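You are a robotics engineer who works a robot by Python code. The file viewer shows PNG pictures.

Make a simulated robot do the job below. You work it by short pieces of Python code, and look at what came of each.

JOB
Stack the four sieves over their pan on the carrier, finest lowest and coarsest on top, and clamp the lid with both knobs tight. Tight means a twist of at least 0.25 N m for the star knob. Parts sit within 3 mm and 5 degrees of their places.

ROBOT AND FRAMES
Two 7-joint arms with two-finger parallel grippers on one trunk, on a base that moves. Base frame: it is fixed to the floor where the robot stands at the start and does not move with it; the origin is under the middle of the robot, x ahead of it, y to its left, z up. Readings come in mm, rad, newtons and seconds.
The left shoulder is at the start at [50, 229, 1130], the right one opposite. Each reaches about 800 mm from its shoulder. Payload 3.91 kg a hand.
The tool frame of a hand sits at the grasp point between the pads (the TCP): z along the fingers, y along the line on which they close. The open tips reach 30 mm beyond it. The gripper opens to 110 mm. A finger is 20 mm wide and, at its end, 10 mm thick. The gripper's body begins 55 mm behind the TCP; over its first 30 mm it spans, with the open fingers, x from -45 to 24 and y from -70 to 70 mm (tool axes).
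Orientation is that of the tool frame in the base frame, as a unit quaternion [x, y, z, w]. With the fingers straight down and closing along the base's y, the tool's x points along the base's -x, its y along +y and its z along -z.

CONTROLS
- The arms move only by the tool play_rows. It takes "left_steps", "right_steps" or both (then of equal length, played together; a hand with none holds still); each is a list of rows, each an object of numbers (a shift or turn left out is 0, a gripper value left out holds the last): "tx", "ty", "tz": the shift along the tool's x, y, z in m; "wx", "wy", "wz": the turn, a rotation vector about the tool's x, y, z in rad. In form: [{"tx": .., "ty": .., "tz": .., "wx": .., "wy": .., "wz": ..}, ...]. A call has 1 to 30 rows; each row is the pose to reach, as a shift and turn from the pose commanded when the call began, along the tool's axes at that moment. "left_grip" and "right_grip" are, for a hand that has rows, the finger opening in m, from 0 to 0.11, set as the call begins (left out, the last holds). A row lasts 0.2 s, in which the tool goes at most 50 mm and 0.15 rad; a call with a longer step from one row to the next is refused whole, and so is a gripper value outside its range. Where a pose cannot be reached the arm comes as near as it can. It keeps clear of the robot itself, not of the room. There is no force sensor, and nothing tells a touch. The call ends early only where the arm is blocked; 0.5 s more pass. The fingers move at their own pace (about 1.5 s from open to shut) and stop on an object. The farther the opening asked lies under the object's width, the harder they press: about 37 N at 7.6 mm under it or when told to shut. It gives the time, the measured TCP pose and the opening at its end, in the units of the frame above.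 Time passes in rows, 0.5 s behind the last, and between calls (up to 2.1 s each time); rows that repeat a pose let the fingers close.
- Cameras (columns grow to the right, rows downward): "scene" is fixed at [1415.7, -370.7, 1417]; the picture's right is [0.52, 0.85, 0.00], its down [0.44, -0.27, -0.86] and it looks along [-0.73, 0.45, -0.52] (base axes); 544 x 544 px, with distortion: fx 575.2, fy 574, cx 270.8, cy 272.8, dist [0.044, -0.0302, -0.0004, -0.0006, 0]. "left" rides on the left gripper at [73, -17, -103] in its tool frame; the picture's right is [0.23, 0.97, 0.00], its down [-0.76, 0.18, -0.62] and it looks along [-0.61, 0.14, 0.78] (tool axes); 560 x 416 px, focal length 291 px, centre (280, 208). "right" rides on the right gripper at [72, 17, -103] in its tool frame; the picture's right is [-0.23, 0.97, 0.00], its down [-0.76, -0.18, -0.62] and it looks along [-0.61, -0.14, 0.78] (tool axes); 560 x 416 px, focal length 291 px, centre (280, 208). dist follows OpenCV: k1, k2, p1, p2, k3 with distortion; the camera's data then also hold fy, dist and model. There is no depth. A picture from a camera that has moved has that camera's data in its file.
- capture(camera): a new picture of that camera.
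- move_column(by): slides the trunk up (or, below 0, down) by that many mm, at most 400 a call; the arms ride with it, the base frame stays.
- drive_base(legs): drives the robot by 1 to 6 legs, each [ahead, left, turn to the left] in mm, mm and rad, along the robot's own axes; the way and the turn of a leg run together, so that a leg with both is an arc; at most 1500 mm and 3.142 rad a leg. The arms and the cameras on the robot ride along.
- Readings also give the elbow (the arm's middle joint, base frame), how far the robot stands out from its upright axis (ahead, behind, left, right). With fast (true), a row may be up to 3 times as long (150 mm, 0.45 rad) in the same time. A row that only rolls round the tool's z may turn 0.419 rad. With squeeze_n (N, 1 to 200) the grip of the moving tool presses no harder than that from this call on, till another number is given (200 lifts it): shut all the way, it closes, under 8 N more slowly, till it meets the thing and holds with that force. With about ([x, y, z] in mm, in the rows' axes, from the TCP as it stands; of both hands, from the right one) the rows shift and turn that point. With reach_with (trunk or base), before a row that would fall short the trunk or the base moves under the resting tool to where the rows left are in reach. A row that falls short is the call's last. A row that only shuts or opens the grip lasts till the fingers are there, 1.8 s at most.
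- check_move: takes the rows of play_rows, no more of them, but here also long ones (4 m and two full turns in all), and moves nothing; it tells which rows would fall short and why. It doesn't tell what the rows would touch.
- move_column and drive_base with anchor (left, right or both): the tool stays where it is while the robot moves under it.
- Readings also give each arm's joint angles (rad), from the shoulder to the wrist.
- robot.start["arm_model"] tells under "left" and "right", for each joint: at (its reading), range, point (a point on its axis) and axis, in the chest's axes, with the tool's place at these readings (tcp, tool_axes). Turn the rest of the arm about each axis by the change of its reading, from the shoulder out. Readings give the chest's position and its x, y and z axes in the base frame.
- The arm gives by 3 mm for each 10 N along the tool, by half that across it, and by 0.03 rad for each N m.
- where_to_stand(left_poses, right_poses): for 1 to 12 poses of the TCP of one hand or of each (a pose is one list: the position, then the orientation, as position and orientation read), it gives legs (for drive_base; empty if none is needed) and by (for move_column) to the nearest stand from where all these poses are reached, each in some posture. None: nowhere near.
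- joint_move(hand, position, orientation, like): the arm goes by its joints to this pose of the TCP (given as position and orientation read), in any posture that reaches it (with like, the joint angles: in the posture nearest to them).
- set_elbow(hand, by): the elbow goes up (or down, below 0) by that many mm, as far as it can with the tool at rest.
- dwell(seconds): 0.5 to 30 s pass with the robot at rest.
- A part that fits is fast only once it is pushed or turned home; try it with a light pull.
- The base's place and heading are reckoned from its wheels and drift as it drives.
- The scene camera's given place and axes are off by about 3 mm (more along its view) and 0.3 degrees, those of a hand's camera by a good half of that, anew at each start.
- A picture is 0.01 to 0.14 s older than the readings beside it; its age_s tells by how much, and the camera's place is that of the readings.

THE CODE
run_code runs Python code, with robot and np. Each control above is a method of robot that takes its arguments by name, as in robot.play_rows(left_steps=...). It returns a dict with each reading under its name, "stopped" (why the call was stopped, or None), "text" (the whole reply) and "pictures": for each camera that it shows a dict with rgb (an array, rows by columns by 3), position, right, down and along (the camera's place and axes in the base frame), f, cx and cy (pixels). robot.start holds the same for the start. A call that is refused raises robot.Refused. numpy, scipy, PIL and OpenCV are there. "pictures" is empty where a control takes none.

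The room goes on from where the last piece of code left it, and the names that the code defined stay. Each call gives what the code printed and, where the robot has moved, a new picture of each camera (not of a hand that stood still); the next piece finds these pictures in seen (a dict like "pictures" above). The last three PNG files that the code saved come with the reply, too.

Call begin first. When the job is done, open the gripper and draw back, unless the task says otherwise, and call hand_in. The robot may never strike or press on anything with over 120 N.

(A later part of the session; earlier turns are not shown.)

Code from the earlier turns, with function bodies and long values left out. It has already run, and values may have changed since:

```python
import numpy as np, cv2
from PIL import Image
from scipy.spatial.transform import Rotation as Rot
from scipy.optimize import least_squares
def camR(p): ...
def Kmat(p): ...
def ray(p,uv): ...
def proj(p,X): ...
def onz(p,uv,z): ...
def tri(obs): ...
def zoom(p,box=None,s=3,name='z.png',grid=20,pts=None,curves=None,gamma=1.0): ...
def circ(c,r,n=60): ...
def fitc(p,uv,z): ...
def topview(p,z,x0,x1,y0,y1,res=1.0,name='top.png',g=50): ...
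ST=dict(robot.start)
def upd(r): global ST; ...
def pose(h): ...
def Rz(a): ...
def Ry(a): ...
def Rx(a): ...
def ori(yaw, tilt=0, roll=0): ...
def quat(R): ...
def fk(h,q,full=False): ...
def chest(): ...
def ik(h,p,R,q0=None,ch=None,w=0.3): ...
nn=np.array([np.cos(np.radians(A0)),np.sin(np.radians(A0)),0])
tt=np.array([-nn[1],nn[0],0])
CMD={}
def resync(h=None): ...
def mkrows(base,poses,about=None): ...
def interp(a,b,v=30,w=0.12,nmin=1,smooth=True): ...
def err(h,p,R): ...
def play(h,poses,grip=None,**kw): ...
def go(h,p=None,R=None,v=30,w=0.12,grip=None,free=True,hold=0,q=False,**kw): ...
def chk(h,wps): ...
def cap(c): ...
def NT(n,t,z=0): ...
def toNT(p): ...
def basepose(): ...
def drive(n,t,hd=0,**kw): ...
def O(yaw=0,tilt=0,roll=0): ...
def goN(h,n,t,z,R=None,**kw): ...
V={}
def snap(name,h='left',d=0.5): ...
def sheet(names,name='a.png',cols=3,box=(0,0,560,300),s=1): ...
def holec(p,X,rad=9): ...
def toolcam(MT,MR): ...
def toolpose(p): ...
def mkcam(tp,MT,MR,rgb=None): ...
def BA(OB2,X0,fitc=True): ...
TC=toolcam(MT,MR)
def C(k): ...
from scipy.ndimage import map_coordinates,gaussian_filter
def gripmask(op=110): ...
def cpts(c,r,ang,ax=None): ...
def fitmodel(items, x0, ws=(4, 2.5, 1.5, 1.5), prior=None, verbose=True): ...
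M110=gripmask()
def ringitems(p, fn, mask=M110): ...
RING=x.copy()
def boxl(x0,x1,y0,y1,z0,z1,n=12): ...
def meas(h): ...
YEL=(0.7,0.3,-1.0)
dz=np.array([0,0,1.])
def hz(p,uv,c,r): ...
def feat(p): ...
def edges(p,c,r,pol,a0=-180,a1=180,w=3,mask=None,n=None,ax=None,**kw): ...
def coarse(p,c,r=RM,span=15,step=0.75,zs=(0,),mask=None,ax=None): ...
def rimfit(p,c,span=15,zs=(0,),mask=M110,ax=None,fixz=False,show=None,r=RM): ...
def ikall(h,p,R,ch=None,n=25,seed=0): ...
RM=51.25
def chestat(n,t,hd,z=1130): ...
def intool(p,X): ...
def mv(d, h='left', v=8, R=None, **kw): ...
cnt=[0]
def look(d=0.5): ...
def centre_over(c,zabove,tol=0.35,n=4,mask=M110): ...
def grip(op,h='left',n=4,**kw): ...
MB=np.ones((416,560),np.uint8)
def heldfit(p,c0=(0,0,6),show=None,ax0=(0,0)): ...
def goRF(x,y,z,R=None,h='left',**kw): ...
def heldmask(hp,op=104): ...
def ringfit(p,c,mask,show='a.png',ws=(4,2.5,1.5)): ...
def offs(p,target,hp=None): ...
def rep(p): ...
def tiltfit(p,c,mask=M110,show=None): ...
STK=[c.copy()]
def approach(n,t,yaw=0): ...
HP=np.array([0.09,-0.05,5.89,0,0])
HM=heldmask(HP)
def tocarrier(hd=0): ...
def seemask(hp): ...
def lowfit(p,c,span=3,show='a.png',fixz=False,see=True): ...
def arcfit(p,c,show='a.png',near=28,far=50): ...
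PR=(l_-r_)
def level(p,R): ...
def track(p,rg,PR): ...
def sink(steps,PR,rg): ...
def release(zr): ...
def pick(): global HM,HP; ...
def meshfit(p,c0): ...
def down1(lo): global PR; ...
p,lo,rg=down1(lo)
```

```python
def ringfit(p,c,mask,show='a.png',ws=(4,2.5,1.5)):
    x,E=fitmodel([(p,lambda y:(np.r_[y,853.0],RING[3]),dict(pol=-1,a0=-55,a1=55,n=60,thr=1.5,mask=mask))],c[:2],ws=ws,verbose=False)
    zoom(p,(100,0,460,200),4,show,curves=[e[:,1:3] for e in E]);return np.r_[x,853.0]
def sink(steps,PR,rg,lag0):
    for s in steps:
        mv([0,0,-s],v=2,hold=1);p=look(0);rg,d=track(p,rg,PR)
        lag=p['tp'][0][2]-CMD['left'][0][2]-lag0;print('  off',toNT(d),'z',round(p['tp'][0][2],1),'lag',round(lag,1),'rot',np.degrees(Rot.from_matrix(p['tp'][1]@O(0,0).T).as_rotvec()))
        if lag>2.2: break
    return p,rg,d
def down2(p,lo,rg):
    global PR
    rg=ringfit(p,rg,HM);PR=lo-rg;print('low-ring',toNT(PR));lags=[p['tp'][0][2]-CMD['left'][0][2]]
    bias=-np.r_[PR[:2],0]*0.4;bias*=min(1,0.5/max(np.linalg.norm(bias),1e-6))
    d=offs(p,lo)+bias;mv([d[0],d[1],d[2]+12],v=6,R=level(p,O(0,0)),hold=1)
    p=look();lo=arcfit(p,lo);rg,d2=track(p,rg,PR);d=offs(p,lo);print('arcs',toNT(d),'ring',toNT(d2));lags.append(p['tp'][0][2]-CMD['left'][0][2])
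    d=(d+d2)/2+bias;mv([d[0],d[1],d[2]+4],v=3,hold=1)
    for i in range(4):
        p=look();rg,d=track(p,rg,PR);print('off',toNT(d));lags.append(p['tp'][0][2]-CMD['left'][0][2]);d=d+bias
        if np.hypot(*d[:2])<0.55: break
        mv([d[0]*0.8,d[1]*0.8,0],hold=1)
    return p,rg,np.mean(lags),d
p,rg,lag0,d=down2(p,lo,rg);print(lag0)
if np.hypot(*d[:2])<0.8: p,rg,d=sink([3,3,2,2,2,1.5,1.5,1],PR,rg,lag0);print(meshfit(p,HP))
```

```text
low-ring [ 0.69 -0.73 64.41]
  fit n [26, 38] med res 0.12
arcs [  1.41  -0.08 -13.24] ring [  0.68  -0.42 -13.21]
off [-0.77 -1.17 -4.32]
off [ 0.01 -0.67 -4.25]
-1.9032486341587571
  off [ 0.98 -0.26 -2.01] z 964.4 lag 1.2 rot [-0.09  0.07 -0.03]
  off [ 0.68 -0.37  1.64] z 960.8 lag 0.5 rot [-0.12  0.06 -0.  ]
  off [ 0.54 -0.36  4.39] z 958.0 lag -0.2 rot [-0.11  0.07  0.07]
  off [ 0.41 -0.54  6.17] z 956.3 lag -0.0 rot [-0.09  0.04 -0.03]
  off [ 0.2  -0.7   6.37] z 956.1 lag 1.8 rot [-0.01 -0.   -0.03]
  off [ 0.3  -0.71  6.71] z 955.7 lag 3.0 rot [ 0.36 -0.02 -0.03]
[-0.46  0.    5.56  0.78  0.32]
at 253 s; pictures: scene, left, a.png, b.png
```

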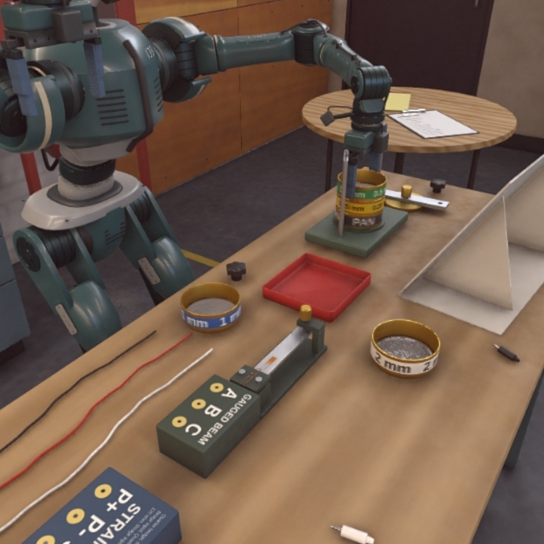

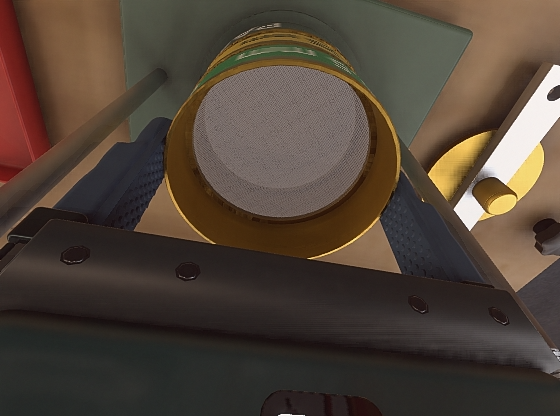

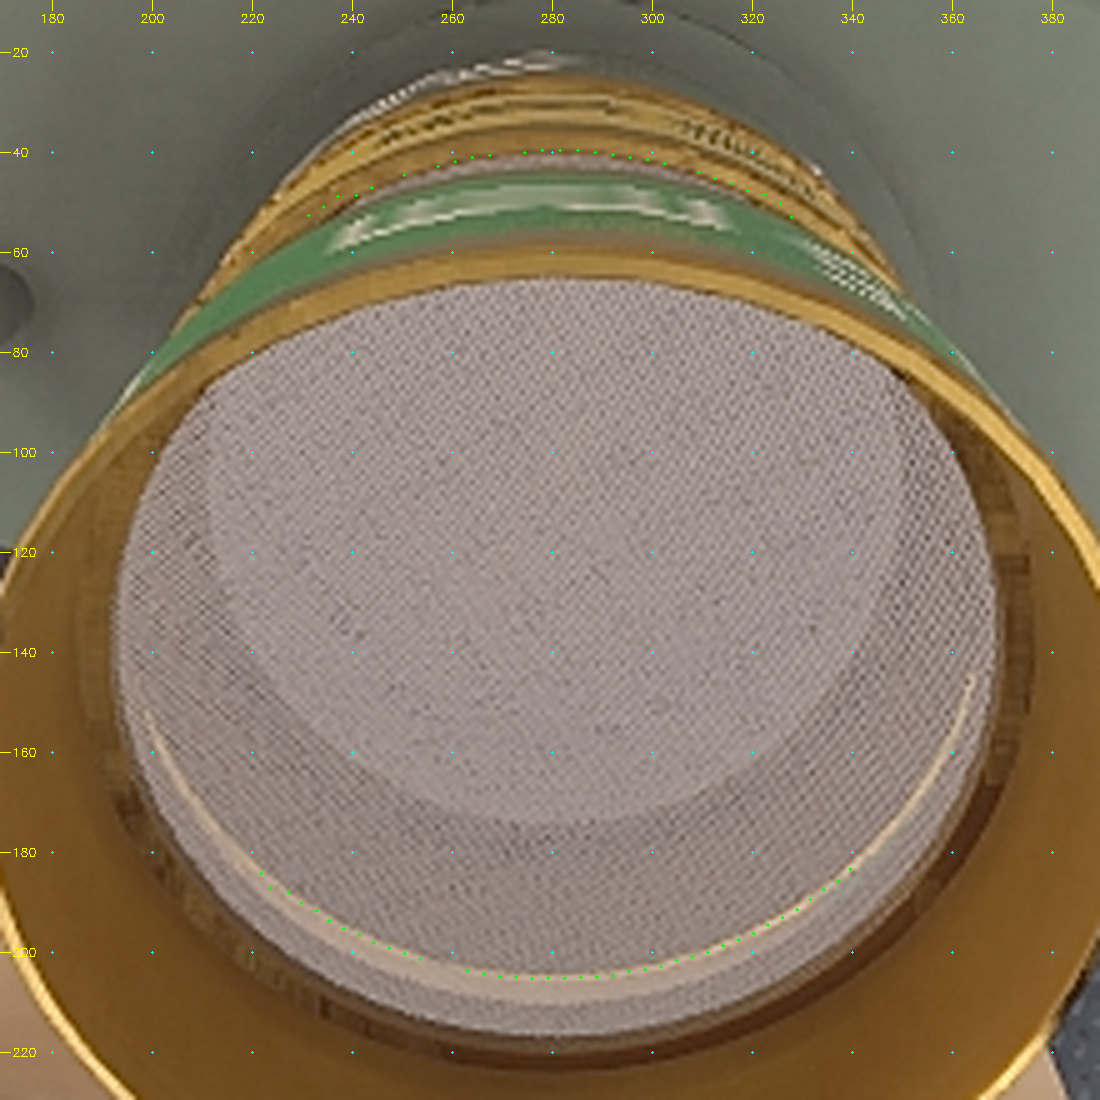

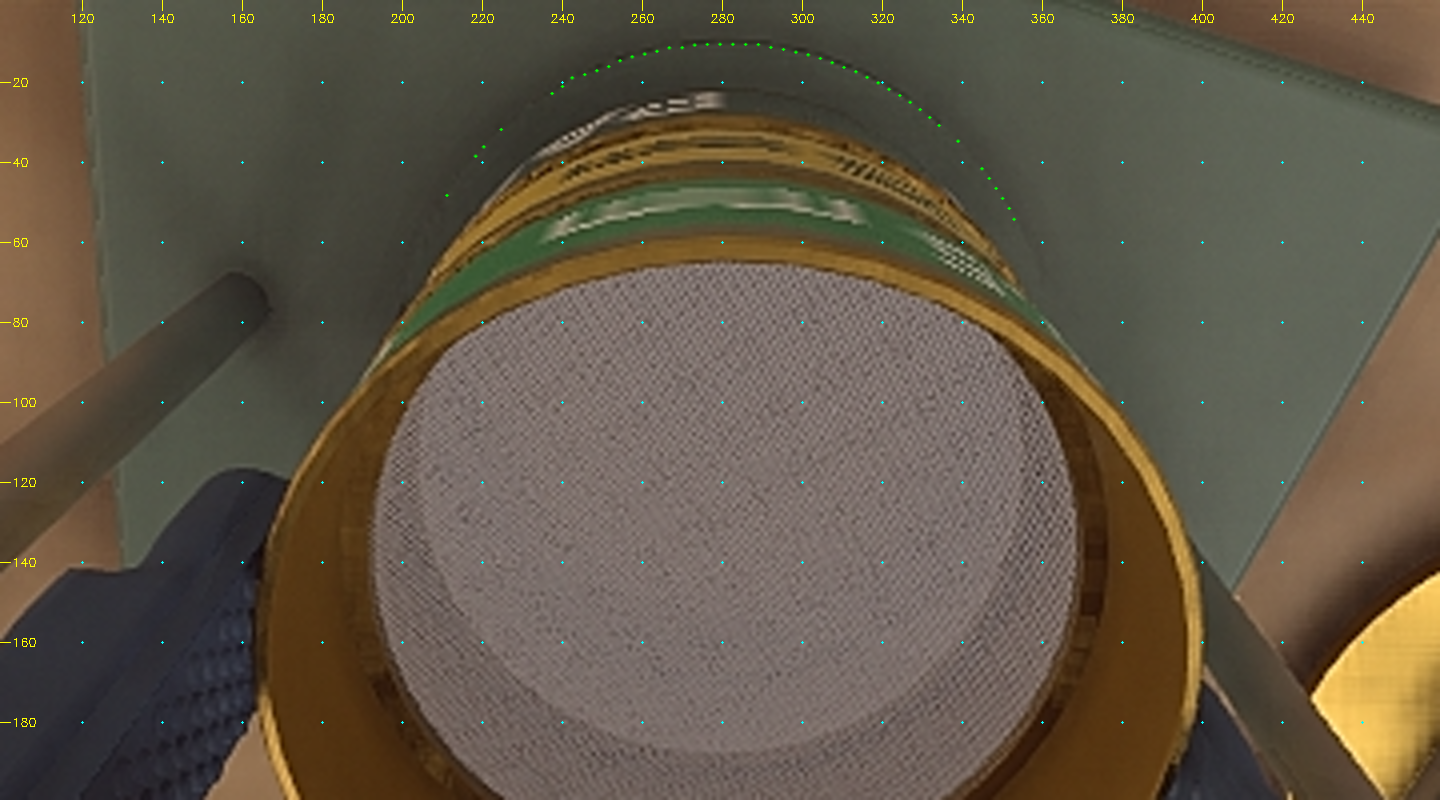

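```python
def release(zr):
    mv([0,0,2],v=2);grip(110,n=4);mv([0,0,45],v=8,hold=1);p=look()
    c=tiltfit(p,np.r_[rg[:2],zr]);STK.append(c);r_=ringfit(p,c,M110,show='b.png');print('top-ring',toNT(c-r_))
    mv(-nn*130+dz*0,v=20);n_,t_,z_=toNT(c)
    goN('left',n_-110,t_,z_+10,O(0,18),v=20);p=look()
    a=zoom(p,(130,20,430,280),4,'a.png',grid=0,gamma=0.7);Image.fromarray(a[::-1,::-1]).save('a.png')
    return c
c=release(950.4)
```

```text
opening 109.9
  fit n [119] med res 0.09
  fit n [119] med res 0.07
  rim [649.12 144.18 951.59] tilt about n,t [ 0.21 -0.4 ]
top-ring [-0.46 -0.81 98.59]
left NT [537.97 143.37 960.1 ] err [-1.14 -0.81 -1.49] [-0.16  0.06  0.14] open 109.9 q [ 1.77  1.13 -1.81  2.22  1.32 -1.33  1.12]
at 261 s; pictures: scene, left, b.png, a.png
```

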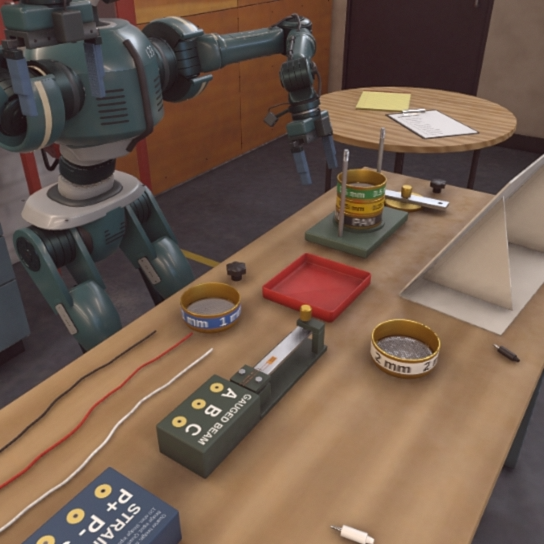

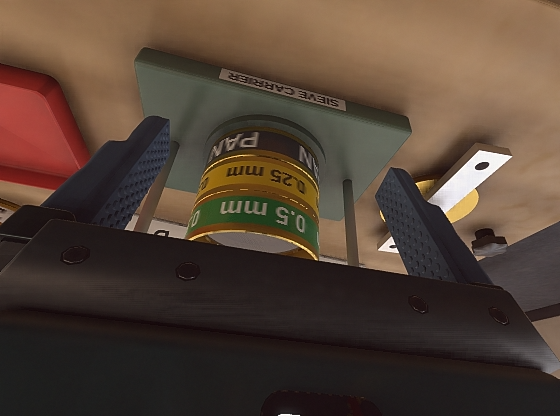

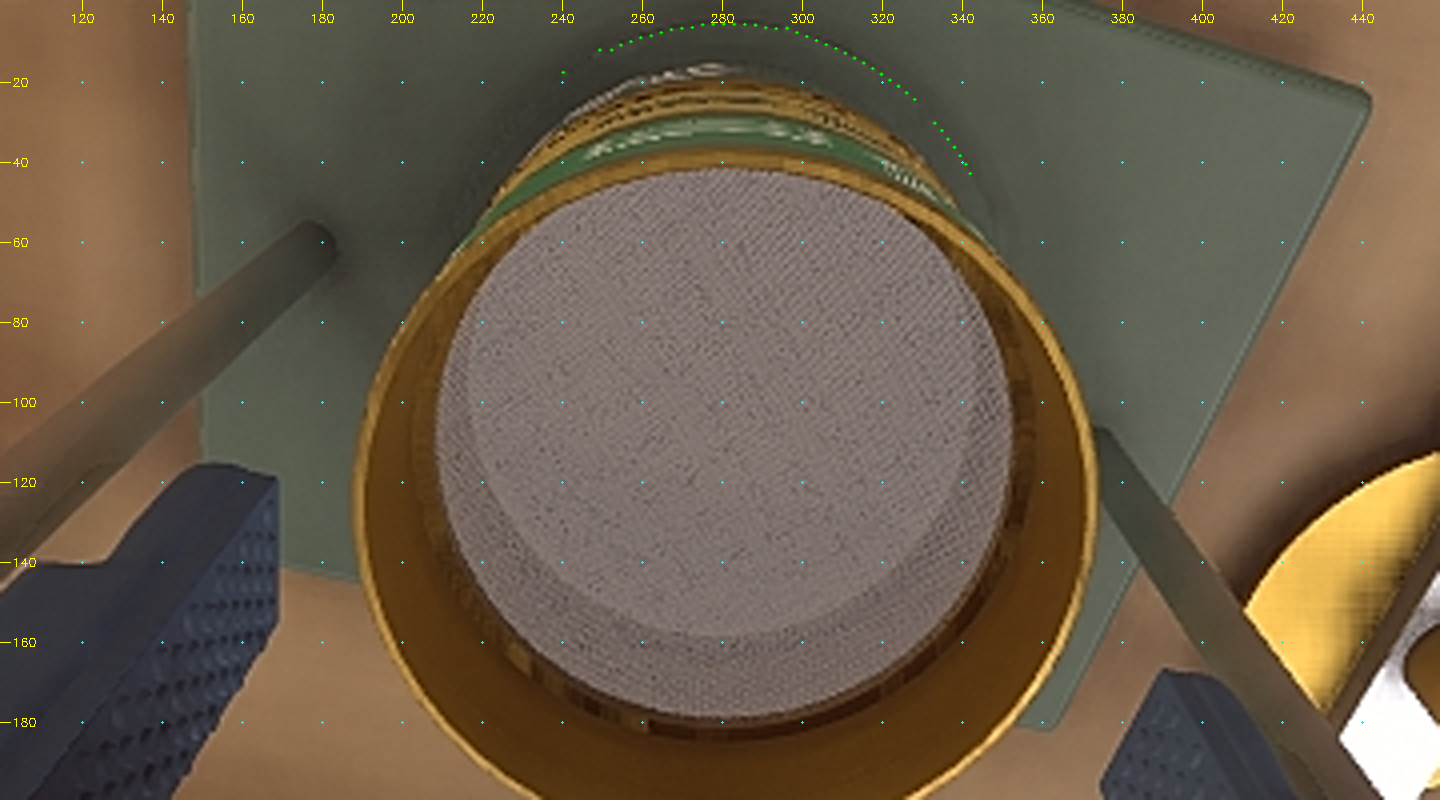

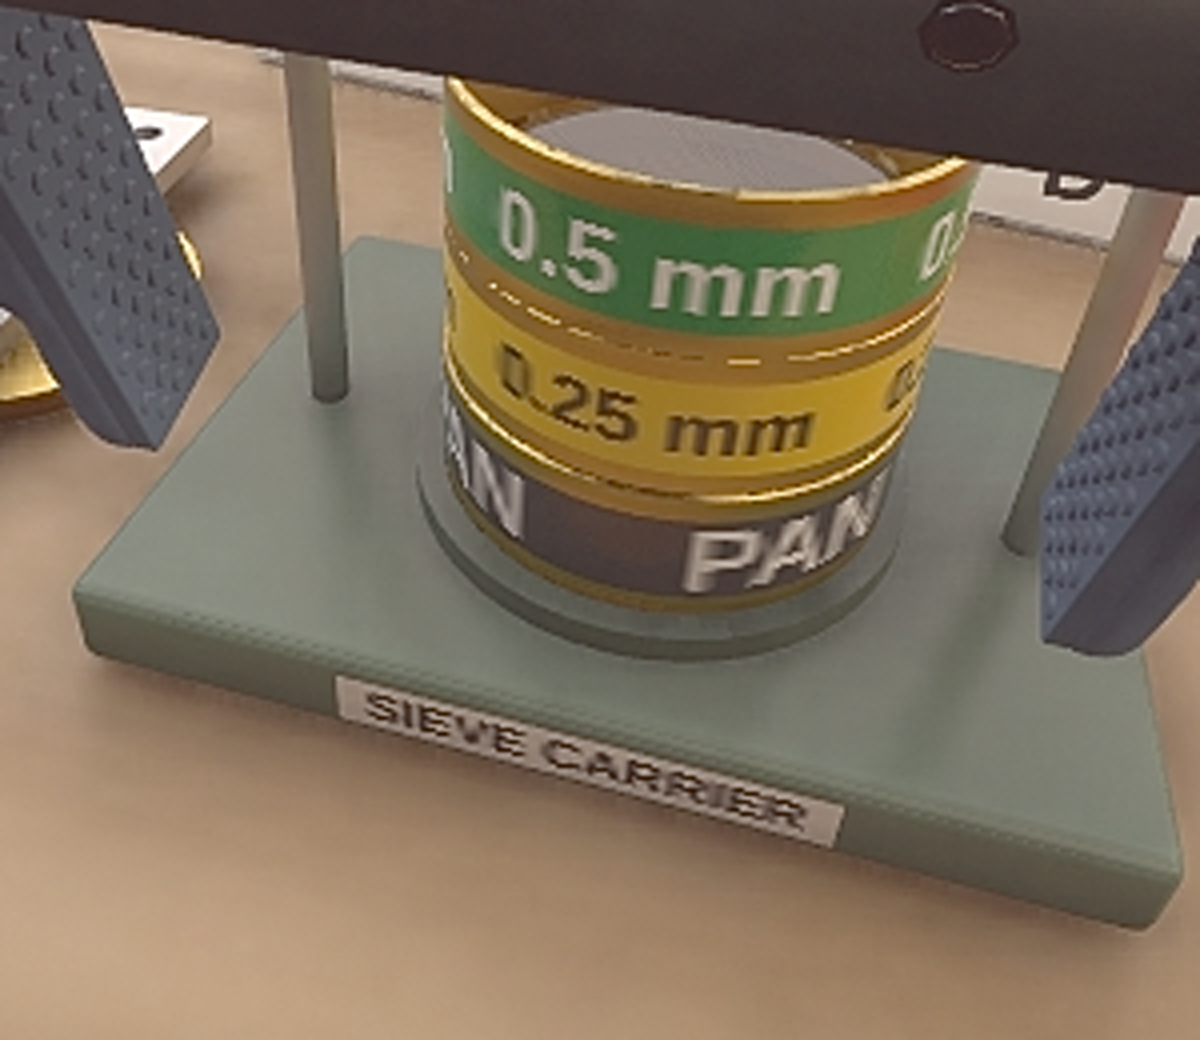

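```python
goN('left',530,110,1020,O(0,0))
drive(120,-480,0)
h=approach(582,-290)
```

```text
left NT [ 530.73  108.99 1021.  ] err [ 0.73 -1.01  1.  ] [ 0.02 -0.11 -0.27] open 109.9 q [ 1.88  0.93 -1.72  2.    1.78 -1.58  1.06]
base (array([ 122.43, -467.21]), np.float64(0.17988941111231682)) chest z 1143.7 out [454.0, 295.0, 529.0, 568.0]
left NT [ 563.17 -288.63  942.5 ] err [1.17 1.37 2.5 ] [ 0.22  0.05 -0.16] open 109.9 q [ 1.71  0.77 -1.78  1.87  1.63 -1.44  1.08]
  fit n [119] med res 0.10
[ 581.28 -289.78  861.56]
  fit n [118] med res 0.14
rim [ 581.14 -290.24  860.48] in tool [ 0.05 -0.81 41.07] move [ 0.03 -0.76  0.93]
  fit n [115] med res 0.17
rim [ 580.73 -289.51  861.21] in tool [ 0.59  0.11 42.24] move [-0.51  0.2  -0.24]
  fit n [115] med res 0.15
rim [ 580.68 -289.48  861.25] in tool [ 0.61  0.07 42.1 ] move [-0.53  0.17 -0.1 ]
  fit n [110] med res 0.14
rim [ 580.51 -290.05  861.12] in tool [-0.42  0.64 41.18] move [0.49 0.71 0.83]
  fit n [88] med res 0.29
in hand [-0.18  0.15  7.03 -0.22  0.72]
at 278 s; pictures: scene, right, left, a.png
```

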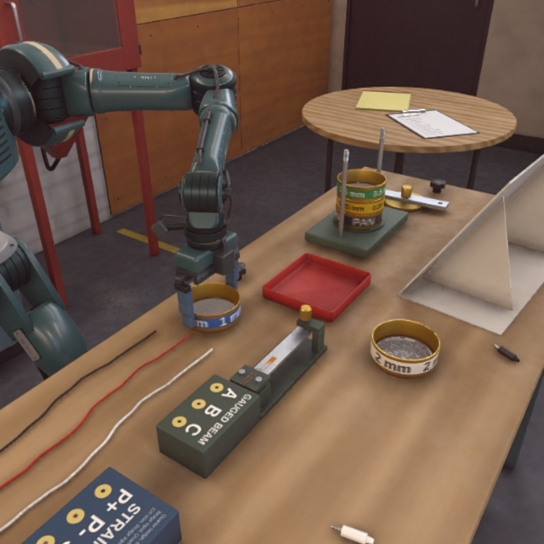

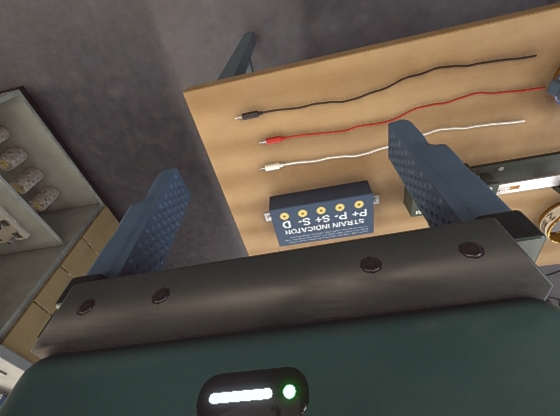

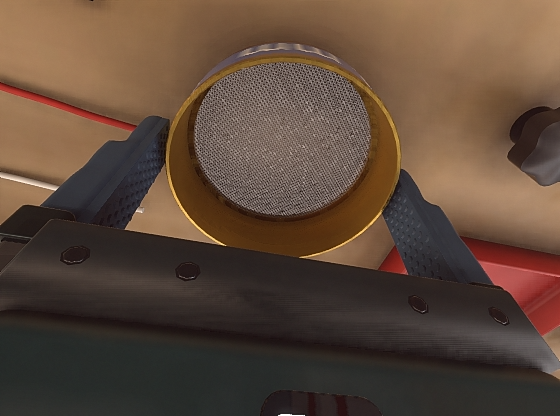

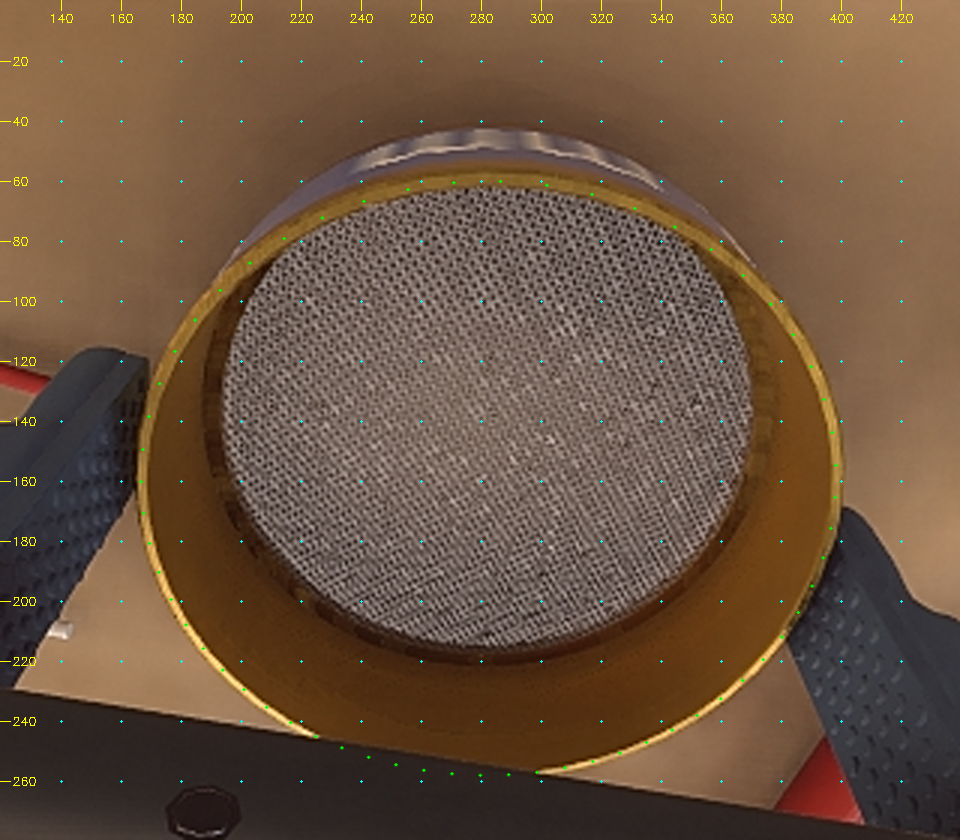

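```python
def pick():
    global HP,HM
    grip(98,n=5);p=look();h0=meshfit(p,np.r_[heldfit(p)[:3],0,0]);print('held',h0)
    mv([0,0,30],v=6);mv([0,0,120],v=25);p=look();h1=meshfit(p,h0);print('held',h1,ST['left_opening'])
    HP=np.r_[(h0[:3]+h1[:3])/2,0,0];HM=heldmask(HP)
pick();tocarrier(0);p=look();print(meshfit(p,HP))
lo=lowfit(p,np.r_[STK[-1][:2],950.6],15,fixz=True);print(toNT(lo),toNT(offs(p,lo)))
```

```text
opening 104.0
  fit n [80] med res 0.23
held [ 0.14 -0.05  7.25  0.07 -0.43]
held [ 0.22 -0.11  7.2   0.15  0.23] 104.0
left NT [ 540.16 -236.46 1017.4 ] err [-1.54  0.2  -2.6 ] [-0.45 -0.1   0.42] open 104.0 q [ 1.85  0.96 -1.72  1.96  1.76 -1.58  0.99]
base (array([ 122.1, -107. ]), np.float64(0.2944809701384834)) chest z 1146.6 out [466.0, 295.0, 536.0, 568.0]
left NT [ 549.11  121.19 1098.7 ] err [-0.89  1.19 -1.3 ] [ 0.05 -0.22 -0.27] open 104.0 q [ 1.96  0.88 -1.61  1.83  1.88 -1.75  0.96]
left NT [ 641.02  148.78 1099.8 ] err [ 1.02 -1.22 -0.2 ] [0.04 0.36 0.31] open 104.0 q [ 1.92  0.73 -1.65  1.39  1.8  -1.78  0.67]
[ 0.28 -0.02  7.11  0.41  0.12]
  fit n [91] med res 0.17
[649.74 142.48 950.6 ] [   9.57   -6.6  -102.81]
at 292 s; pictures: scene, right, left, a.png
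```

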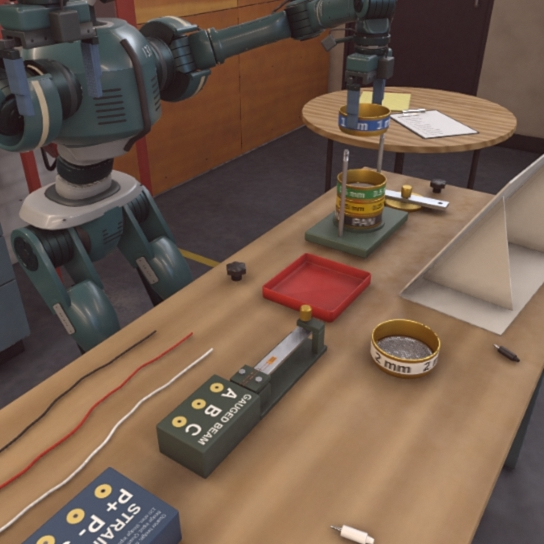

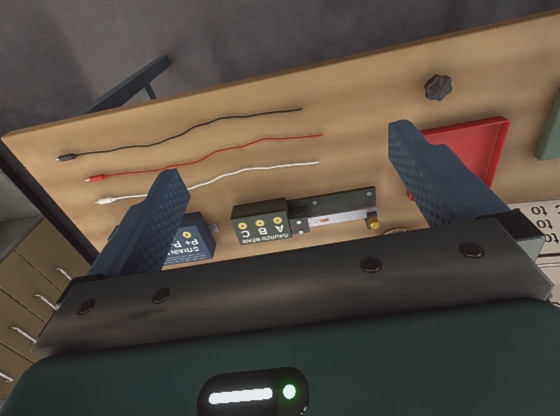

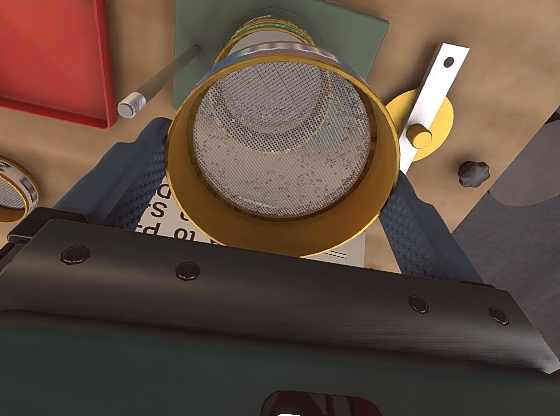

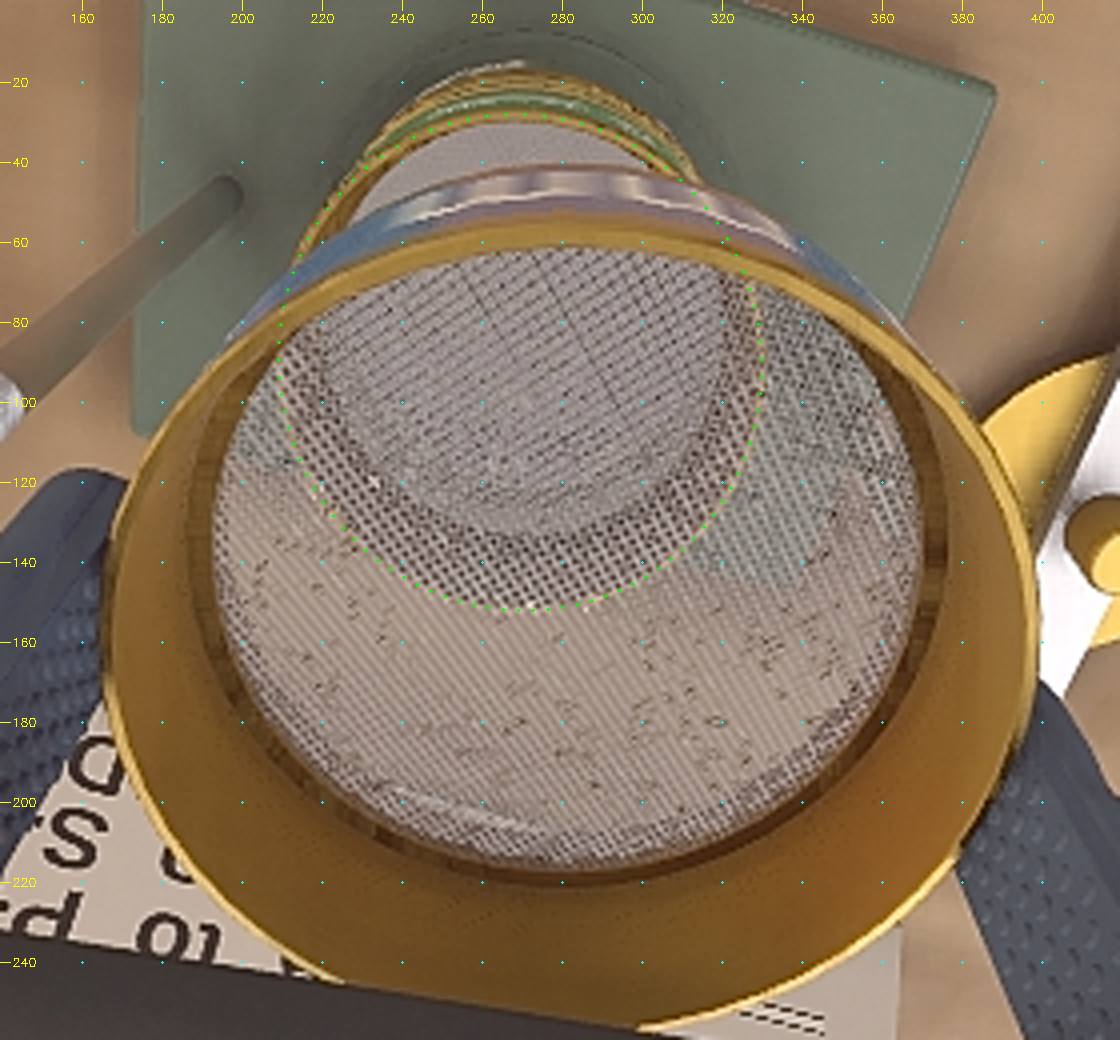

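```python
def innerfit(p,c,a=45,show='b.png',mask='HM'):
    m=cv2.dilate(HM,np.ones((3,3))) if mask=='HM' else mask
    x,E=fitmodel([(p,lambda y:(np.r_[y,c[2]],50.2),dict(pol=1,col=YEL,a0=-a,a1=a,n=60,thr=6,mask=m))],c[:2],ws=(3,2,1.5))
    zoom(p,(180,0,380,110),6,show,curves=[E[0][:,1:3]]);return np.r_[x,c[2]]
d=offs(p,lo);mv([d[0],d[1],0],R=O(0,0),v=5);mv([0,0,d[2]+40],v=15,hold=1)
p=look();rg=ringfit(p,lo,HM,show='c.png');l1=lowfit(p,lo,fixz=True);l2=innerfit(p,lo);print(toNT(l1-rg),toNT(l2-rg),toNT(offs(p,l2)));rep(p)
```

```text
fit n [89] med res 0.27
  fit n [42] med res 0.18
[-0.26 -0.55 97.6 ] [-0.14 -0.31 97.6 ] [ -0.82   0.54 -39.43]
  cmd [ 649.57  143.4  1037.19] meas [ 650.6   142.89 1036.76] rot err [0.09 0.29 0.25] open 104.0
at 296 s; pictures: scene, left, c.png, a.png, b.png
```

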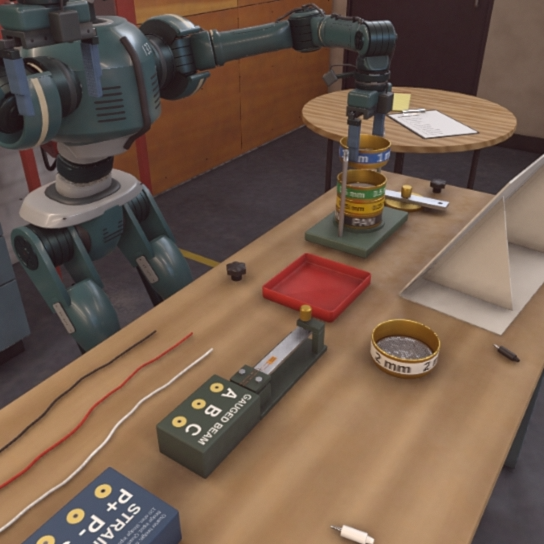

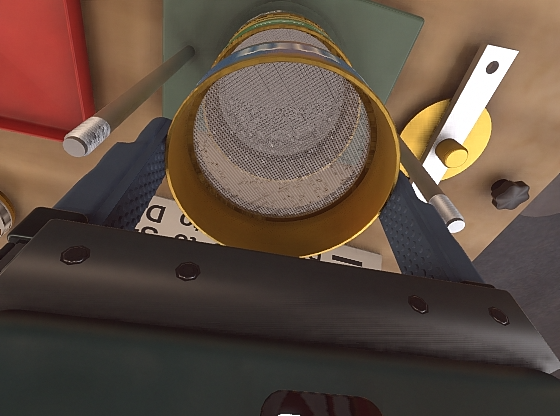

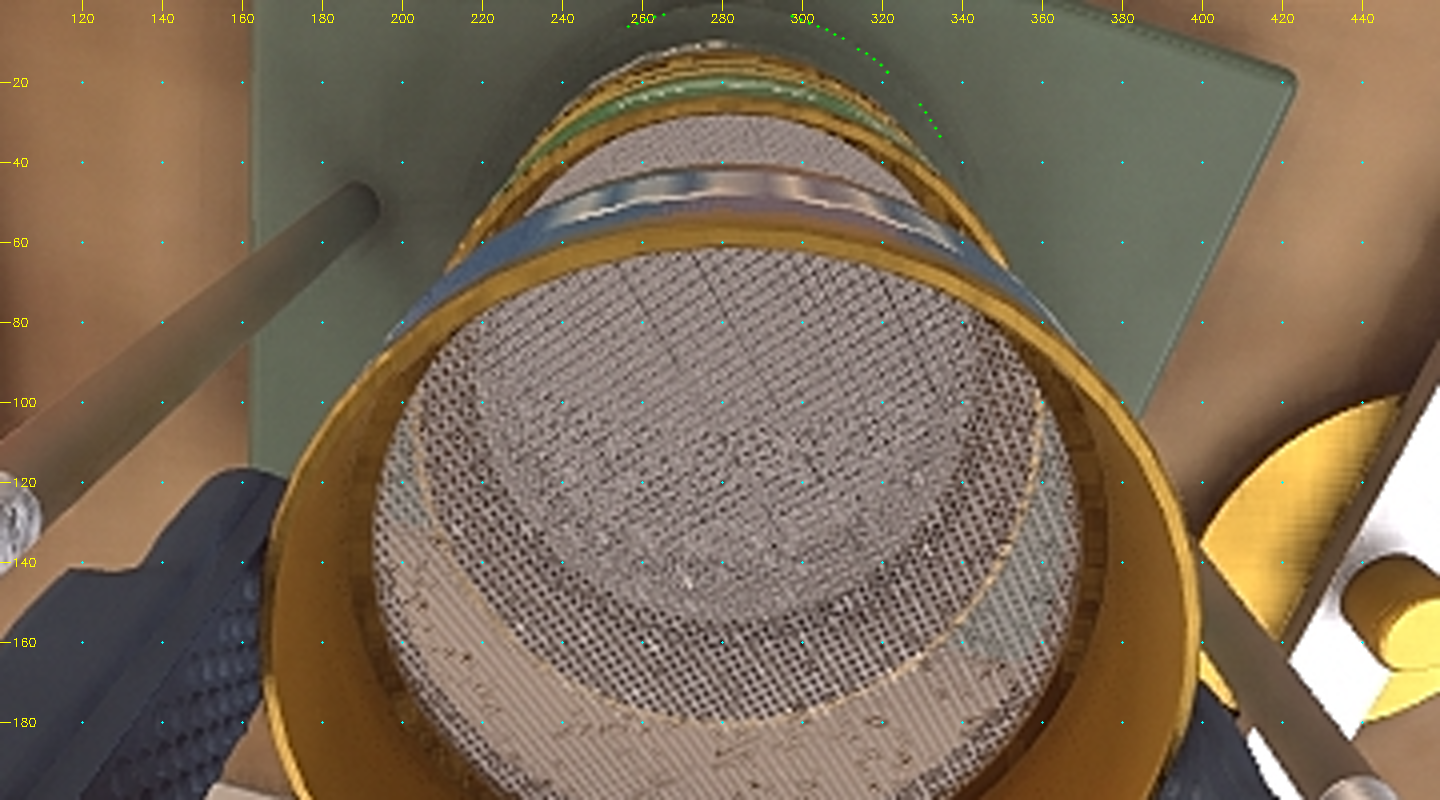

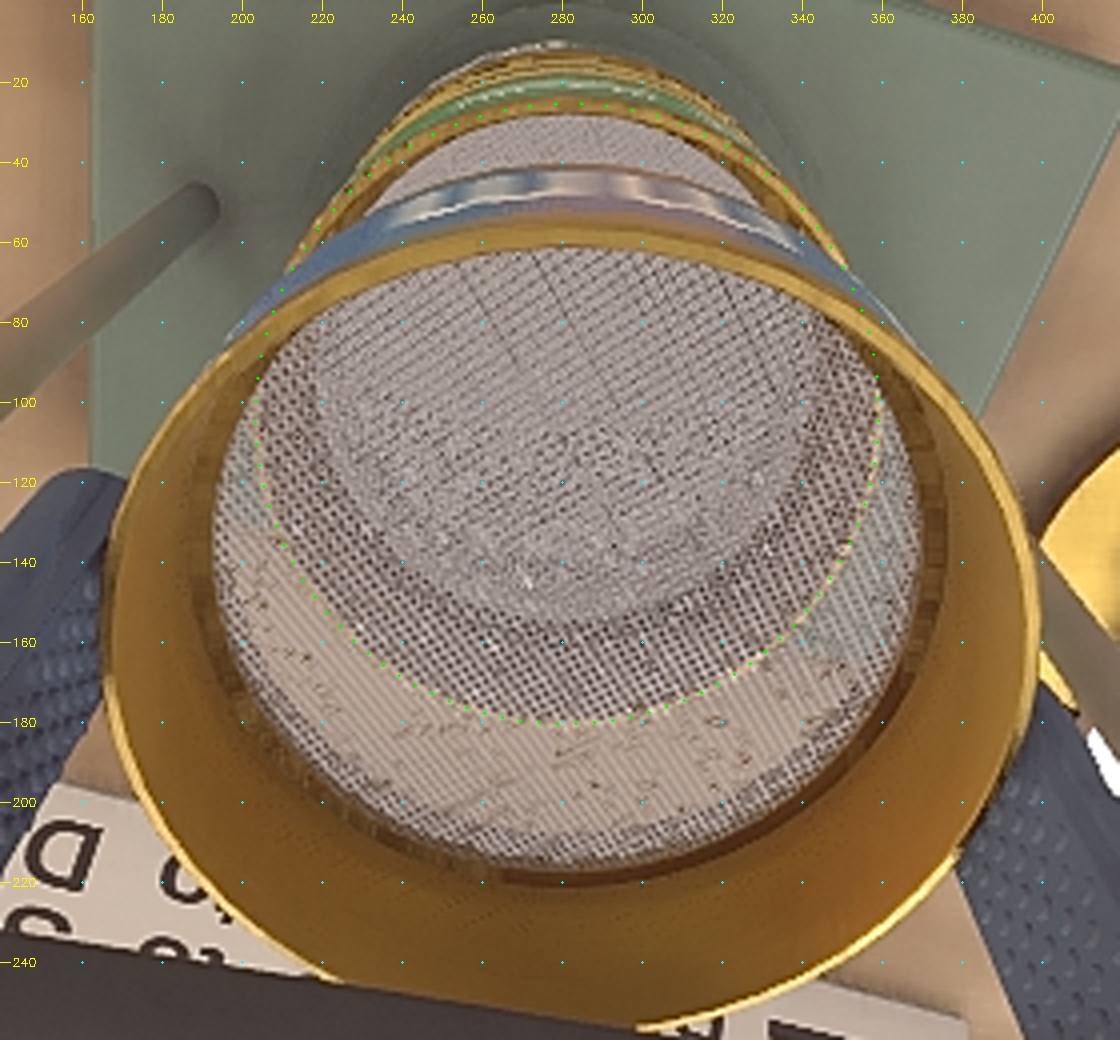

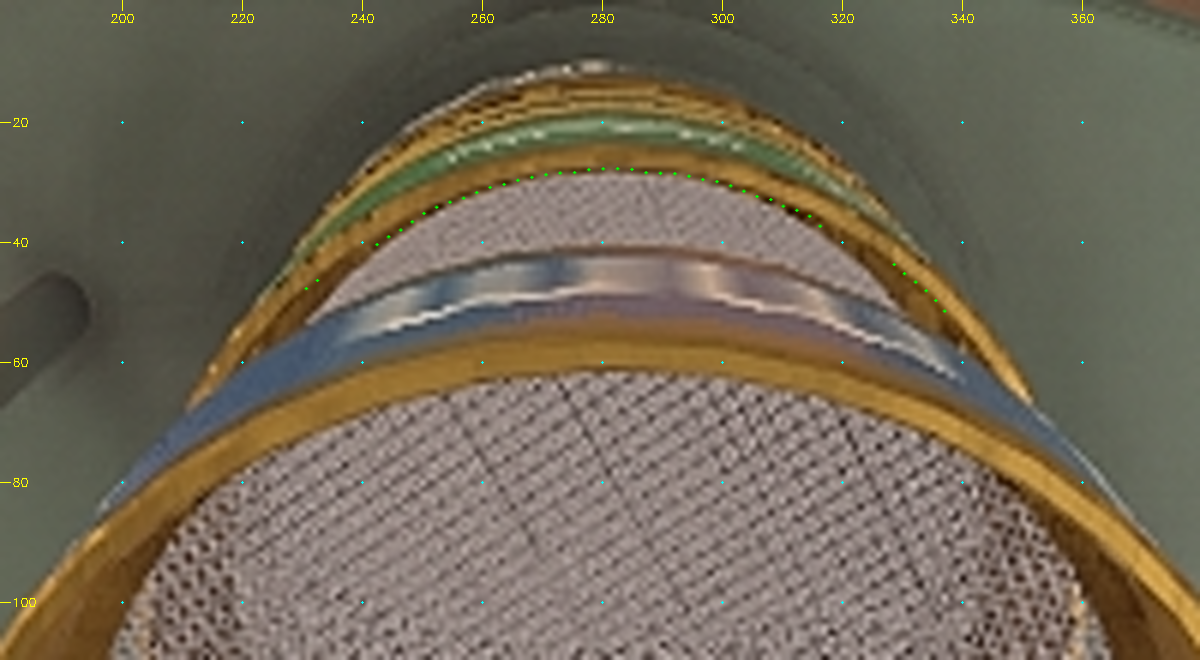

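```python
def lineedges(p,A,B,out,w=4,n=40,col=(1,-1,0),mask=None,thr=4,pol=1):
    X=A+(B-A)*np.linspace(0,1,n)[:,None];uv=proj(p,X);tg=uv[-1]-uv[0];tg/=np.linalg.norm(tg);nr=np.array([tg[1],-tg[0]])
    if (proj(p,X[n//2]+out)[0]-uv[n//2])@nr<0: nr=-nr
    g=gaussian_filter(p['rgb'].astype(float)@np.array(col,float),0.7);s=np.arange(-w-.5,w+.51,.25);res=[]
    for u,v in uv:
        if not(4<u<555 and 4<v<410) or(mask is not None and not mask[int(v),int(u)]): continue
        pr=np.mean([map_coordinates(g,[v+s*nr[1]+k*tg[1],u+s*nr[0]+k*tg[0]],order=1,mode='nearest') for k in(-1,0,1)],0);dg=pol*(pr[4:]-pr[:-4]);ss=s[2:-2];j=np.argmax(dg)
        if j in(0,len(dg)-1) or dg[j]<thr: continue
        k=np.arange(max(j-4,0),min(j+5,len(dg)));wt=np.clip(dg[k]-.5*dg[j],0,None);res.append(np.array([u,v])+nr*(ss[k]*wt).sum()/wt.sum())
    return np.array(res).reshape(-1,2)
def linedist(p,A,B,pts):
    a,b=proj(p,[A,B]);t=(b-a)/np.linalg.norm(b-a);return (pts-a)@np.array([t[1],-t[0]])
PW=115.;PD=75.
def platefit(p,c,mask,show=None,ws=(6,3,2),yaw0=0,zsd=0.6):
    def lines(x):
        e1=Rz(x[3])@nn;e2=Rz(x[3])@tt;c=x[:3]
        return [(c-e2*PW-e1*65,c-e2*PW+e1*65,-e2),(c+e2*PW-e1*65,c+e2*PW+e1*65,e2),(c-e1*PD-e2*105-dz*20,c-e1*PD+e2*105-dz*20,-e1)]
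    x=np.r_[c[:2],845,yaw0];m=cv2.erode(mask,np.ones((7,7)))
    for w in ws:
        E=[lineedges(p,*l,w=w,mask=m) for l in lines(x)]
        r=least_squares(lambda x:np.r_[np.concatenate([linedist(p,l[0],l[1],e) for l,e in zip(lines(x),E)]),(x[2]-845)/zsd],x,loss='soft_l1',f_scale=0.3);x=r.x
    if show: zoom(p,(60,0,520,230),3,show,curves=E)
    return x,[len(e) for e in E],np.median(np.abs(r.fun))
print([toNT(x-rg) for x in onz(p,[(162,60),(423,22),(395,85),(395,9)],845)])
for i in(cnt[0]-1,cnt[0],52,51,33):
    q=C('v%d'%i);c0=lo if i>45 else NT(640.5,144.5,853);r_=ringfit(q,c0,HM,show='c.png');x,n,m=platefit(q,r_,HM,'a.png' if i==cnt[0] else None,zsd=5);print(i,toNT(x[:3]-r_),x[3],n,m)
```

```text
[array([  13.12, -109.42,   -8.  ]), array([-70.18, 109.49,  -8.  ]), array([-16.96, 110.57,  -8.  ]), array([-72.99,  81.51,  -8.  ])]
71 [  0.56   0.87 -26.21] -0.6380142284557472 [24, 14, 9] 0.036341873897085965
72 [ -0.29   1.06 -22.96] -0.7534633258060641 [21, 19, 5] 0.06180050747513692
52 [-0.11 -5.38 -8.  ] -0.7379591783608088 [0, 21, 8] 0.01133861661152445
51 [-0.16 -5.86 -8.  ] -0.7951455564273417 [0, 19, 6] 0.02588278863322814
33 [ -0.28 -16.22  -8.  ] -0.470963195185905 [0, 0, 11] 0.03792343625715149
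at 296 s; pictures: a.png, c.png
```

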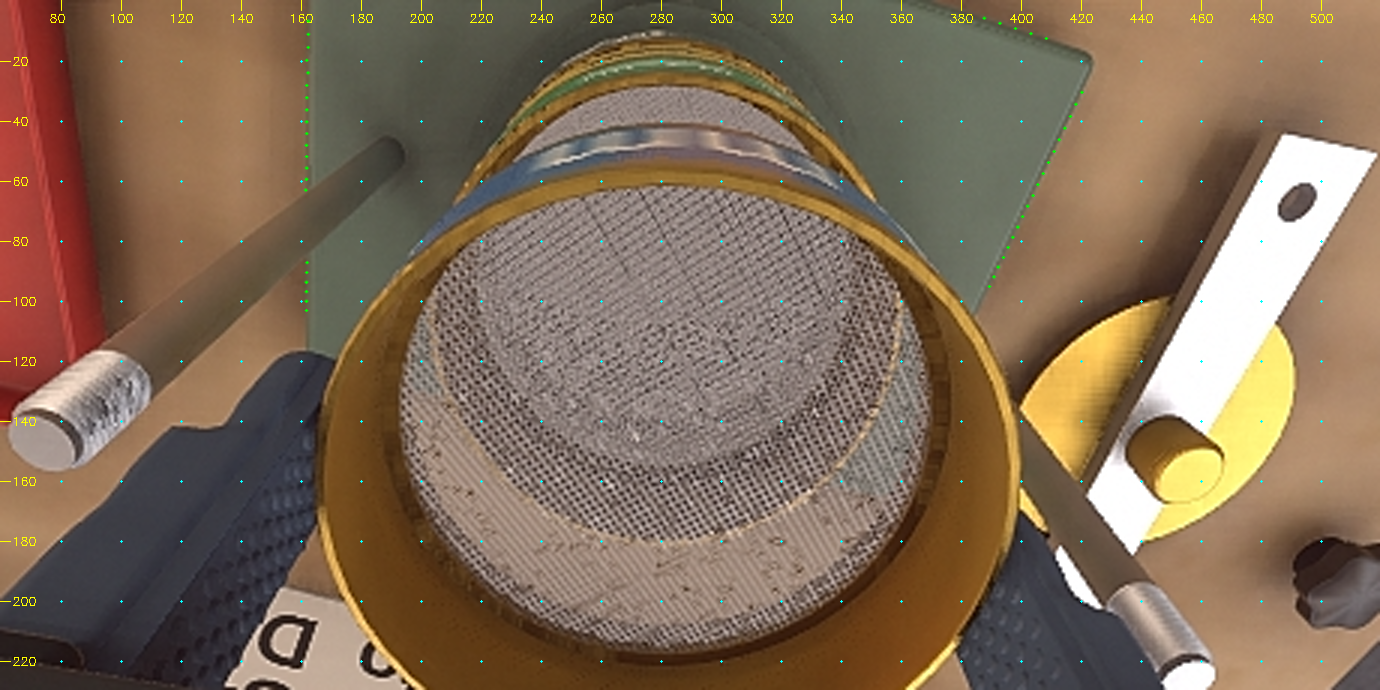

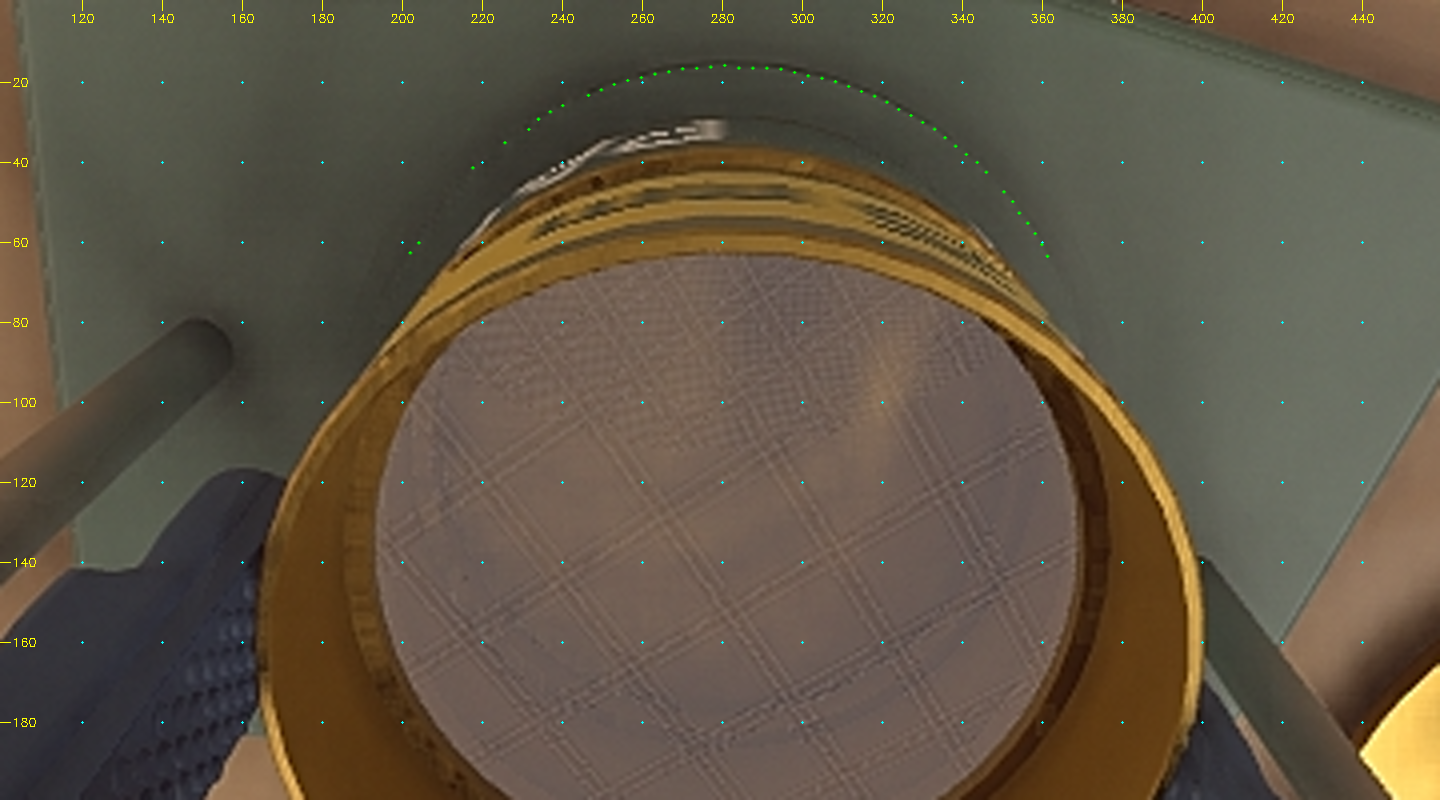

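```python
PW=109.8
for i in(cnt[0]-1,cnt[0],52,51,33):
    q=C('v%d'%i);c0=lo if i>45 else NT(640.5,144.5,853);r_=ringfit(q,c0,HM,show='c.png');x,n,m=platefit(q,r_,HM,zsd=5);print(i,toNT(x[:3]-r_),x[3],n,m)
def track(p,rg,PR):
    x,n,m=platefit(p,rg,HM,yaw0=-0.7,zsd=3);rg=np.r_[x[:2],853];return rg,offs(p,rg+PR)
def down2(p,lo):
    global PR
    rg,_=track(p,lo,np.zeros(3));PR=lo-rg;print('low-plate',toNT(PR));lags=[p['tp'][0][2]-CMD['left'][0][2]]
    bias=-np.r_[PR[:2],0]*0.4;bias*=min(1,0.4/max(np.linalg.norm(bias),1e-6))
    d=offs(p,lo)+bias;mv([d[0],d[1],d[2]+16],v=6,R=level(p,O(0,0)),hold=1)
    p=look();rg,d2=track(p,rg,PR);lo=innerfit(p,rg+PR,a=28,mask=None);d=offs(p,lo);print('inner',toNT(d),'plate',toNT(d2));lags.append(p['tp'][0][2]-CMD['left'][0][2])
    d=d2+bias;mv([d[0],d[1],d[2]+4],v=3,hold=1)
    for i in range(4):
        p=look();rg,d=track(p,rg,PR);print('off',toNT(d));lags.append(p['tp'][0][2]-CMD['left'][0][2]);d=d+bias
        if np.hypot(*d[:2])<0.55: break
        mv([d[0]*0.8,d[1]*0.8,0],hold=1)
    return p,rg,np.mean(lags),d
p,rg,lag0,d=down2(p,(l1+l2)/2);print(lag0)
```

```text
71 [ 0.3   0.24 -9.25] -0.6482911249413901 [25, 13, 9] 0.034010658679003304
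72 [-0.02  0.08 -8.88] -0.7187456346229627 [20, 18, 5] 0.038303639444739024
52 [ 0.05  0.23 -8.66] -0.670520119095321 [16, 21, 9] 0.02481665993639007
51 [-0.04  0.23 -9.72] -0.7380958721015529 [16, 19, 7] 0.03419038652317862
33 [-0.21  0.22 -9.09] -0.506319997008295 [16, 23, 10] 0.03592785815969189
low-plate [-0.2  -0.51 97.6 ]
  fit n [57] med res 0.06
inner [  0.08  -0.41 -17.04] plate [  0.08  -0.35 -17.04]
off [ 0.04 -1.06 -4.03]
off [ 0.06  0.28 -4.1 ]
0.37586087959132897
at 301 s; pictures: scene, left, c.png, b.png
```

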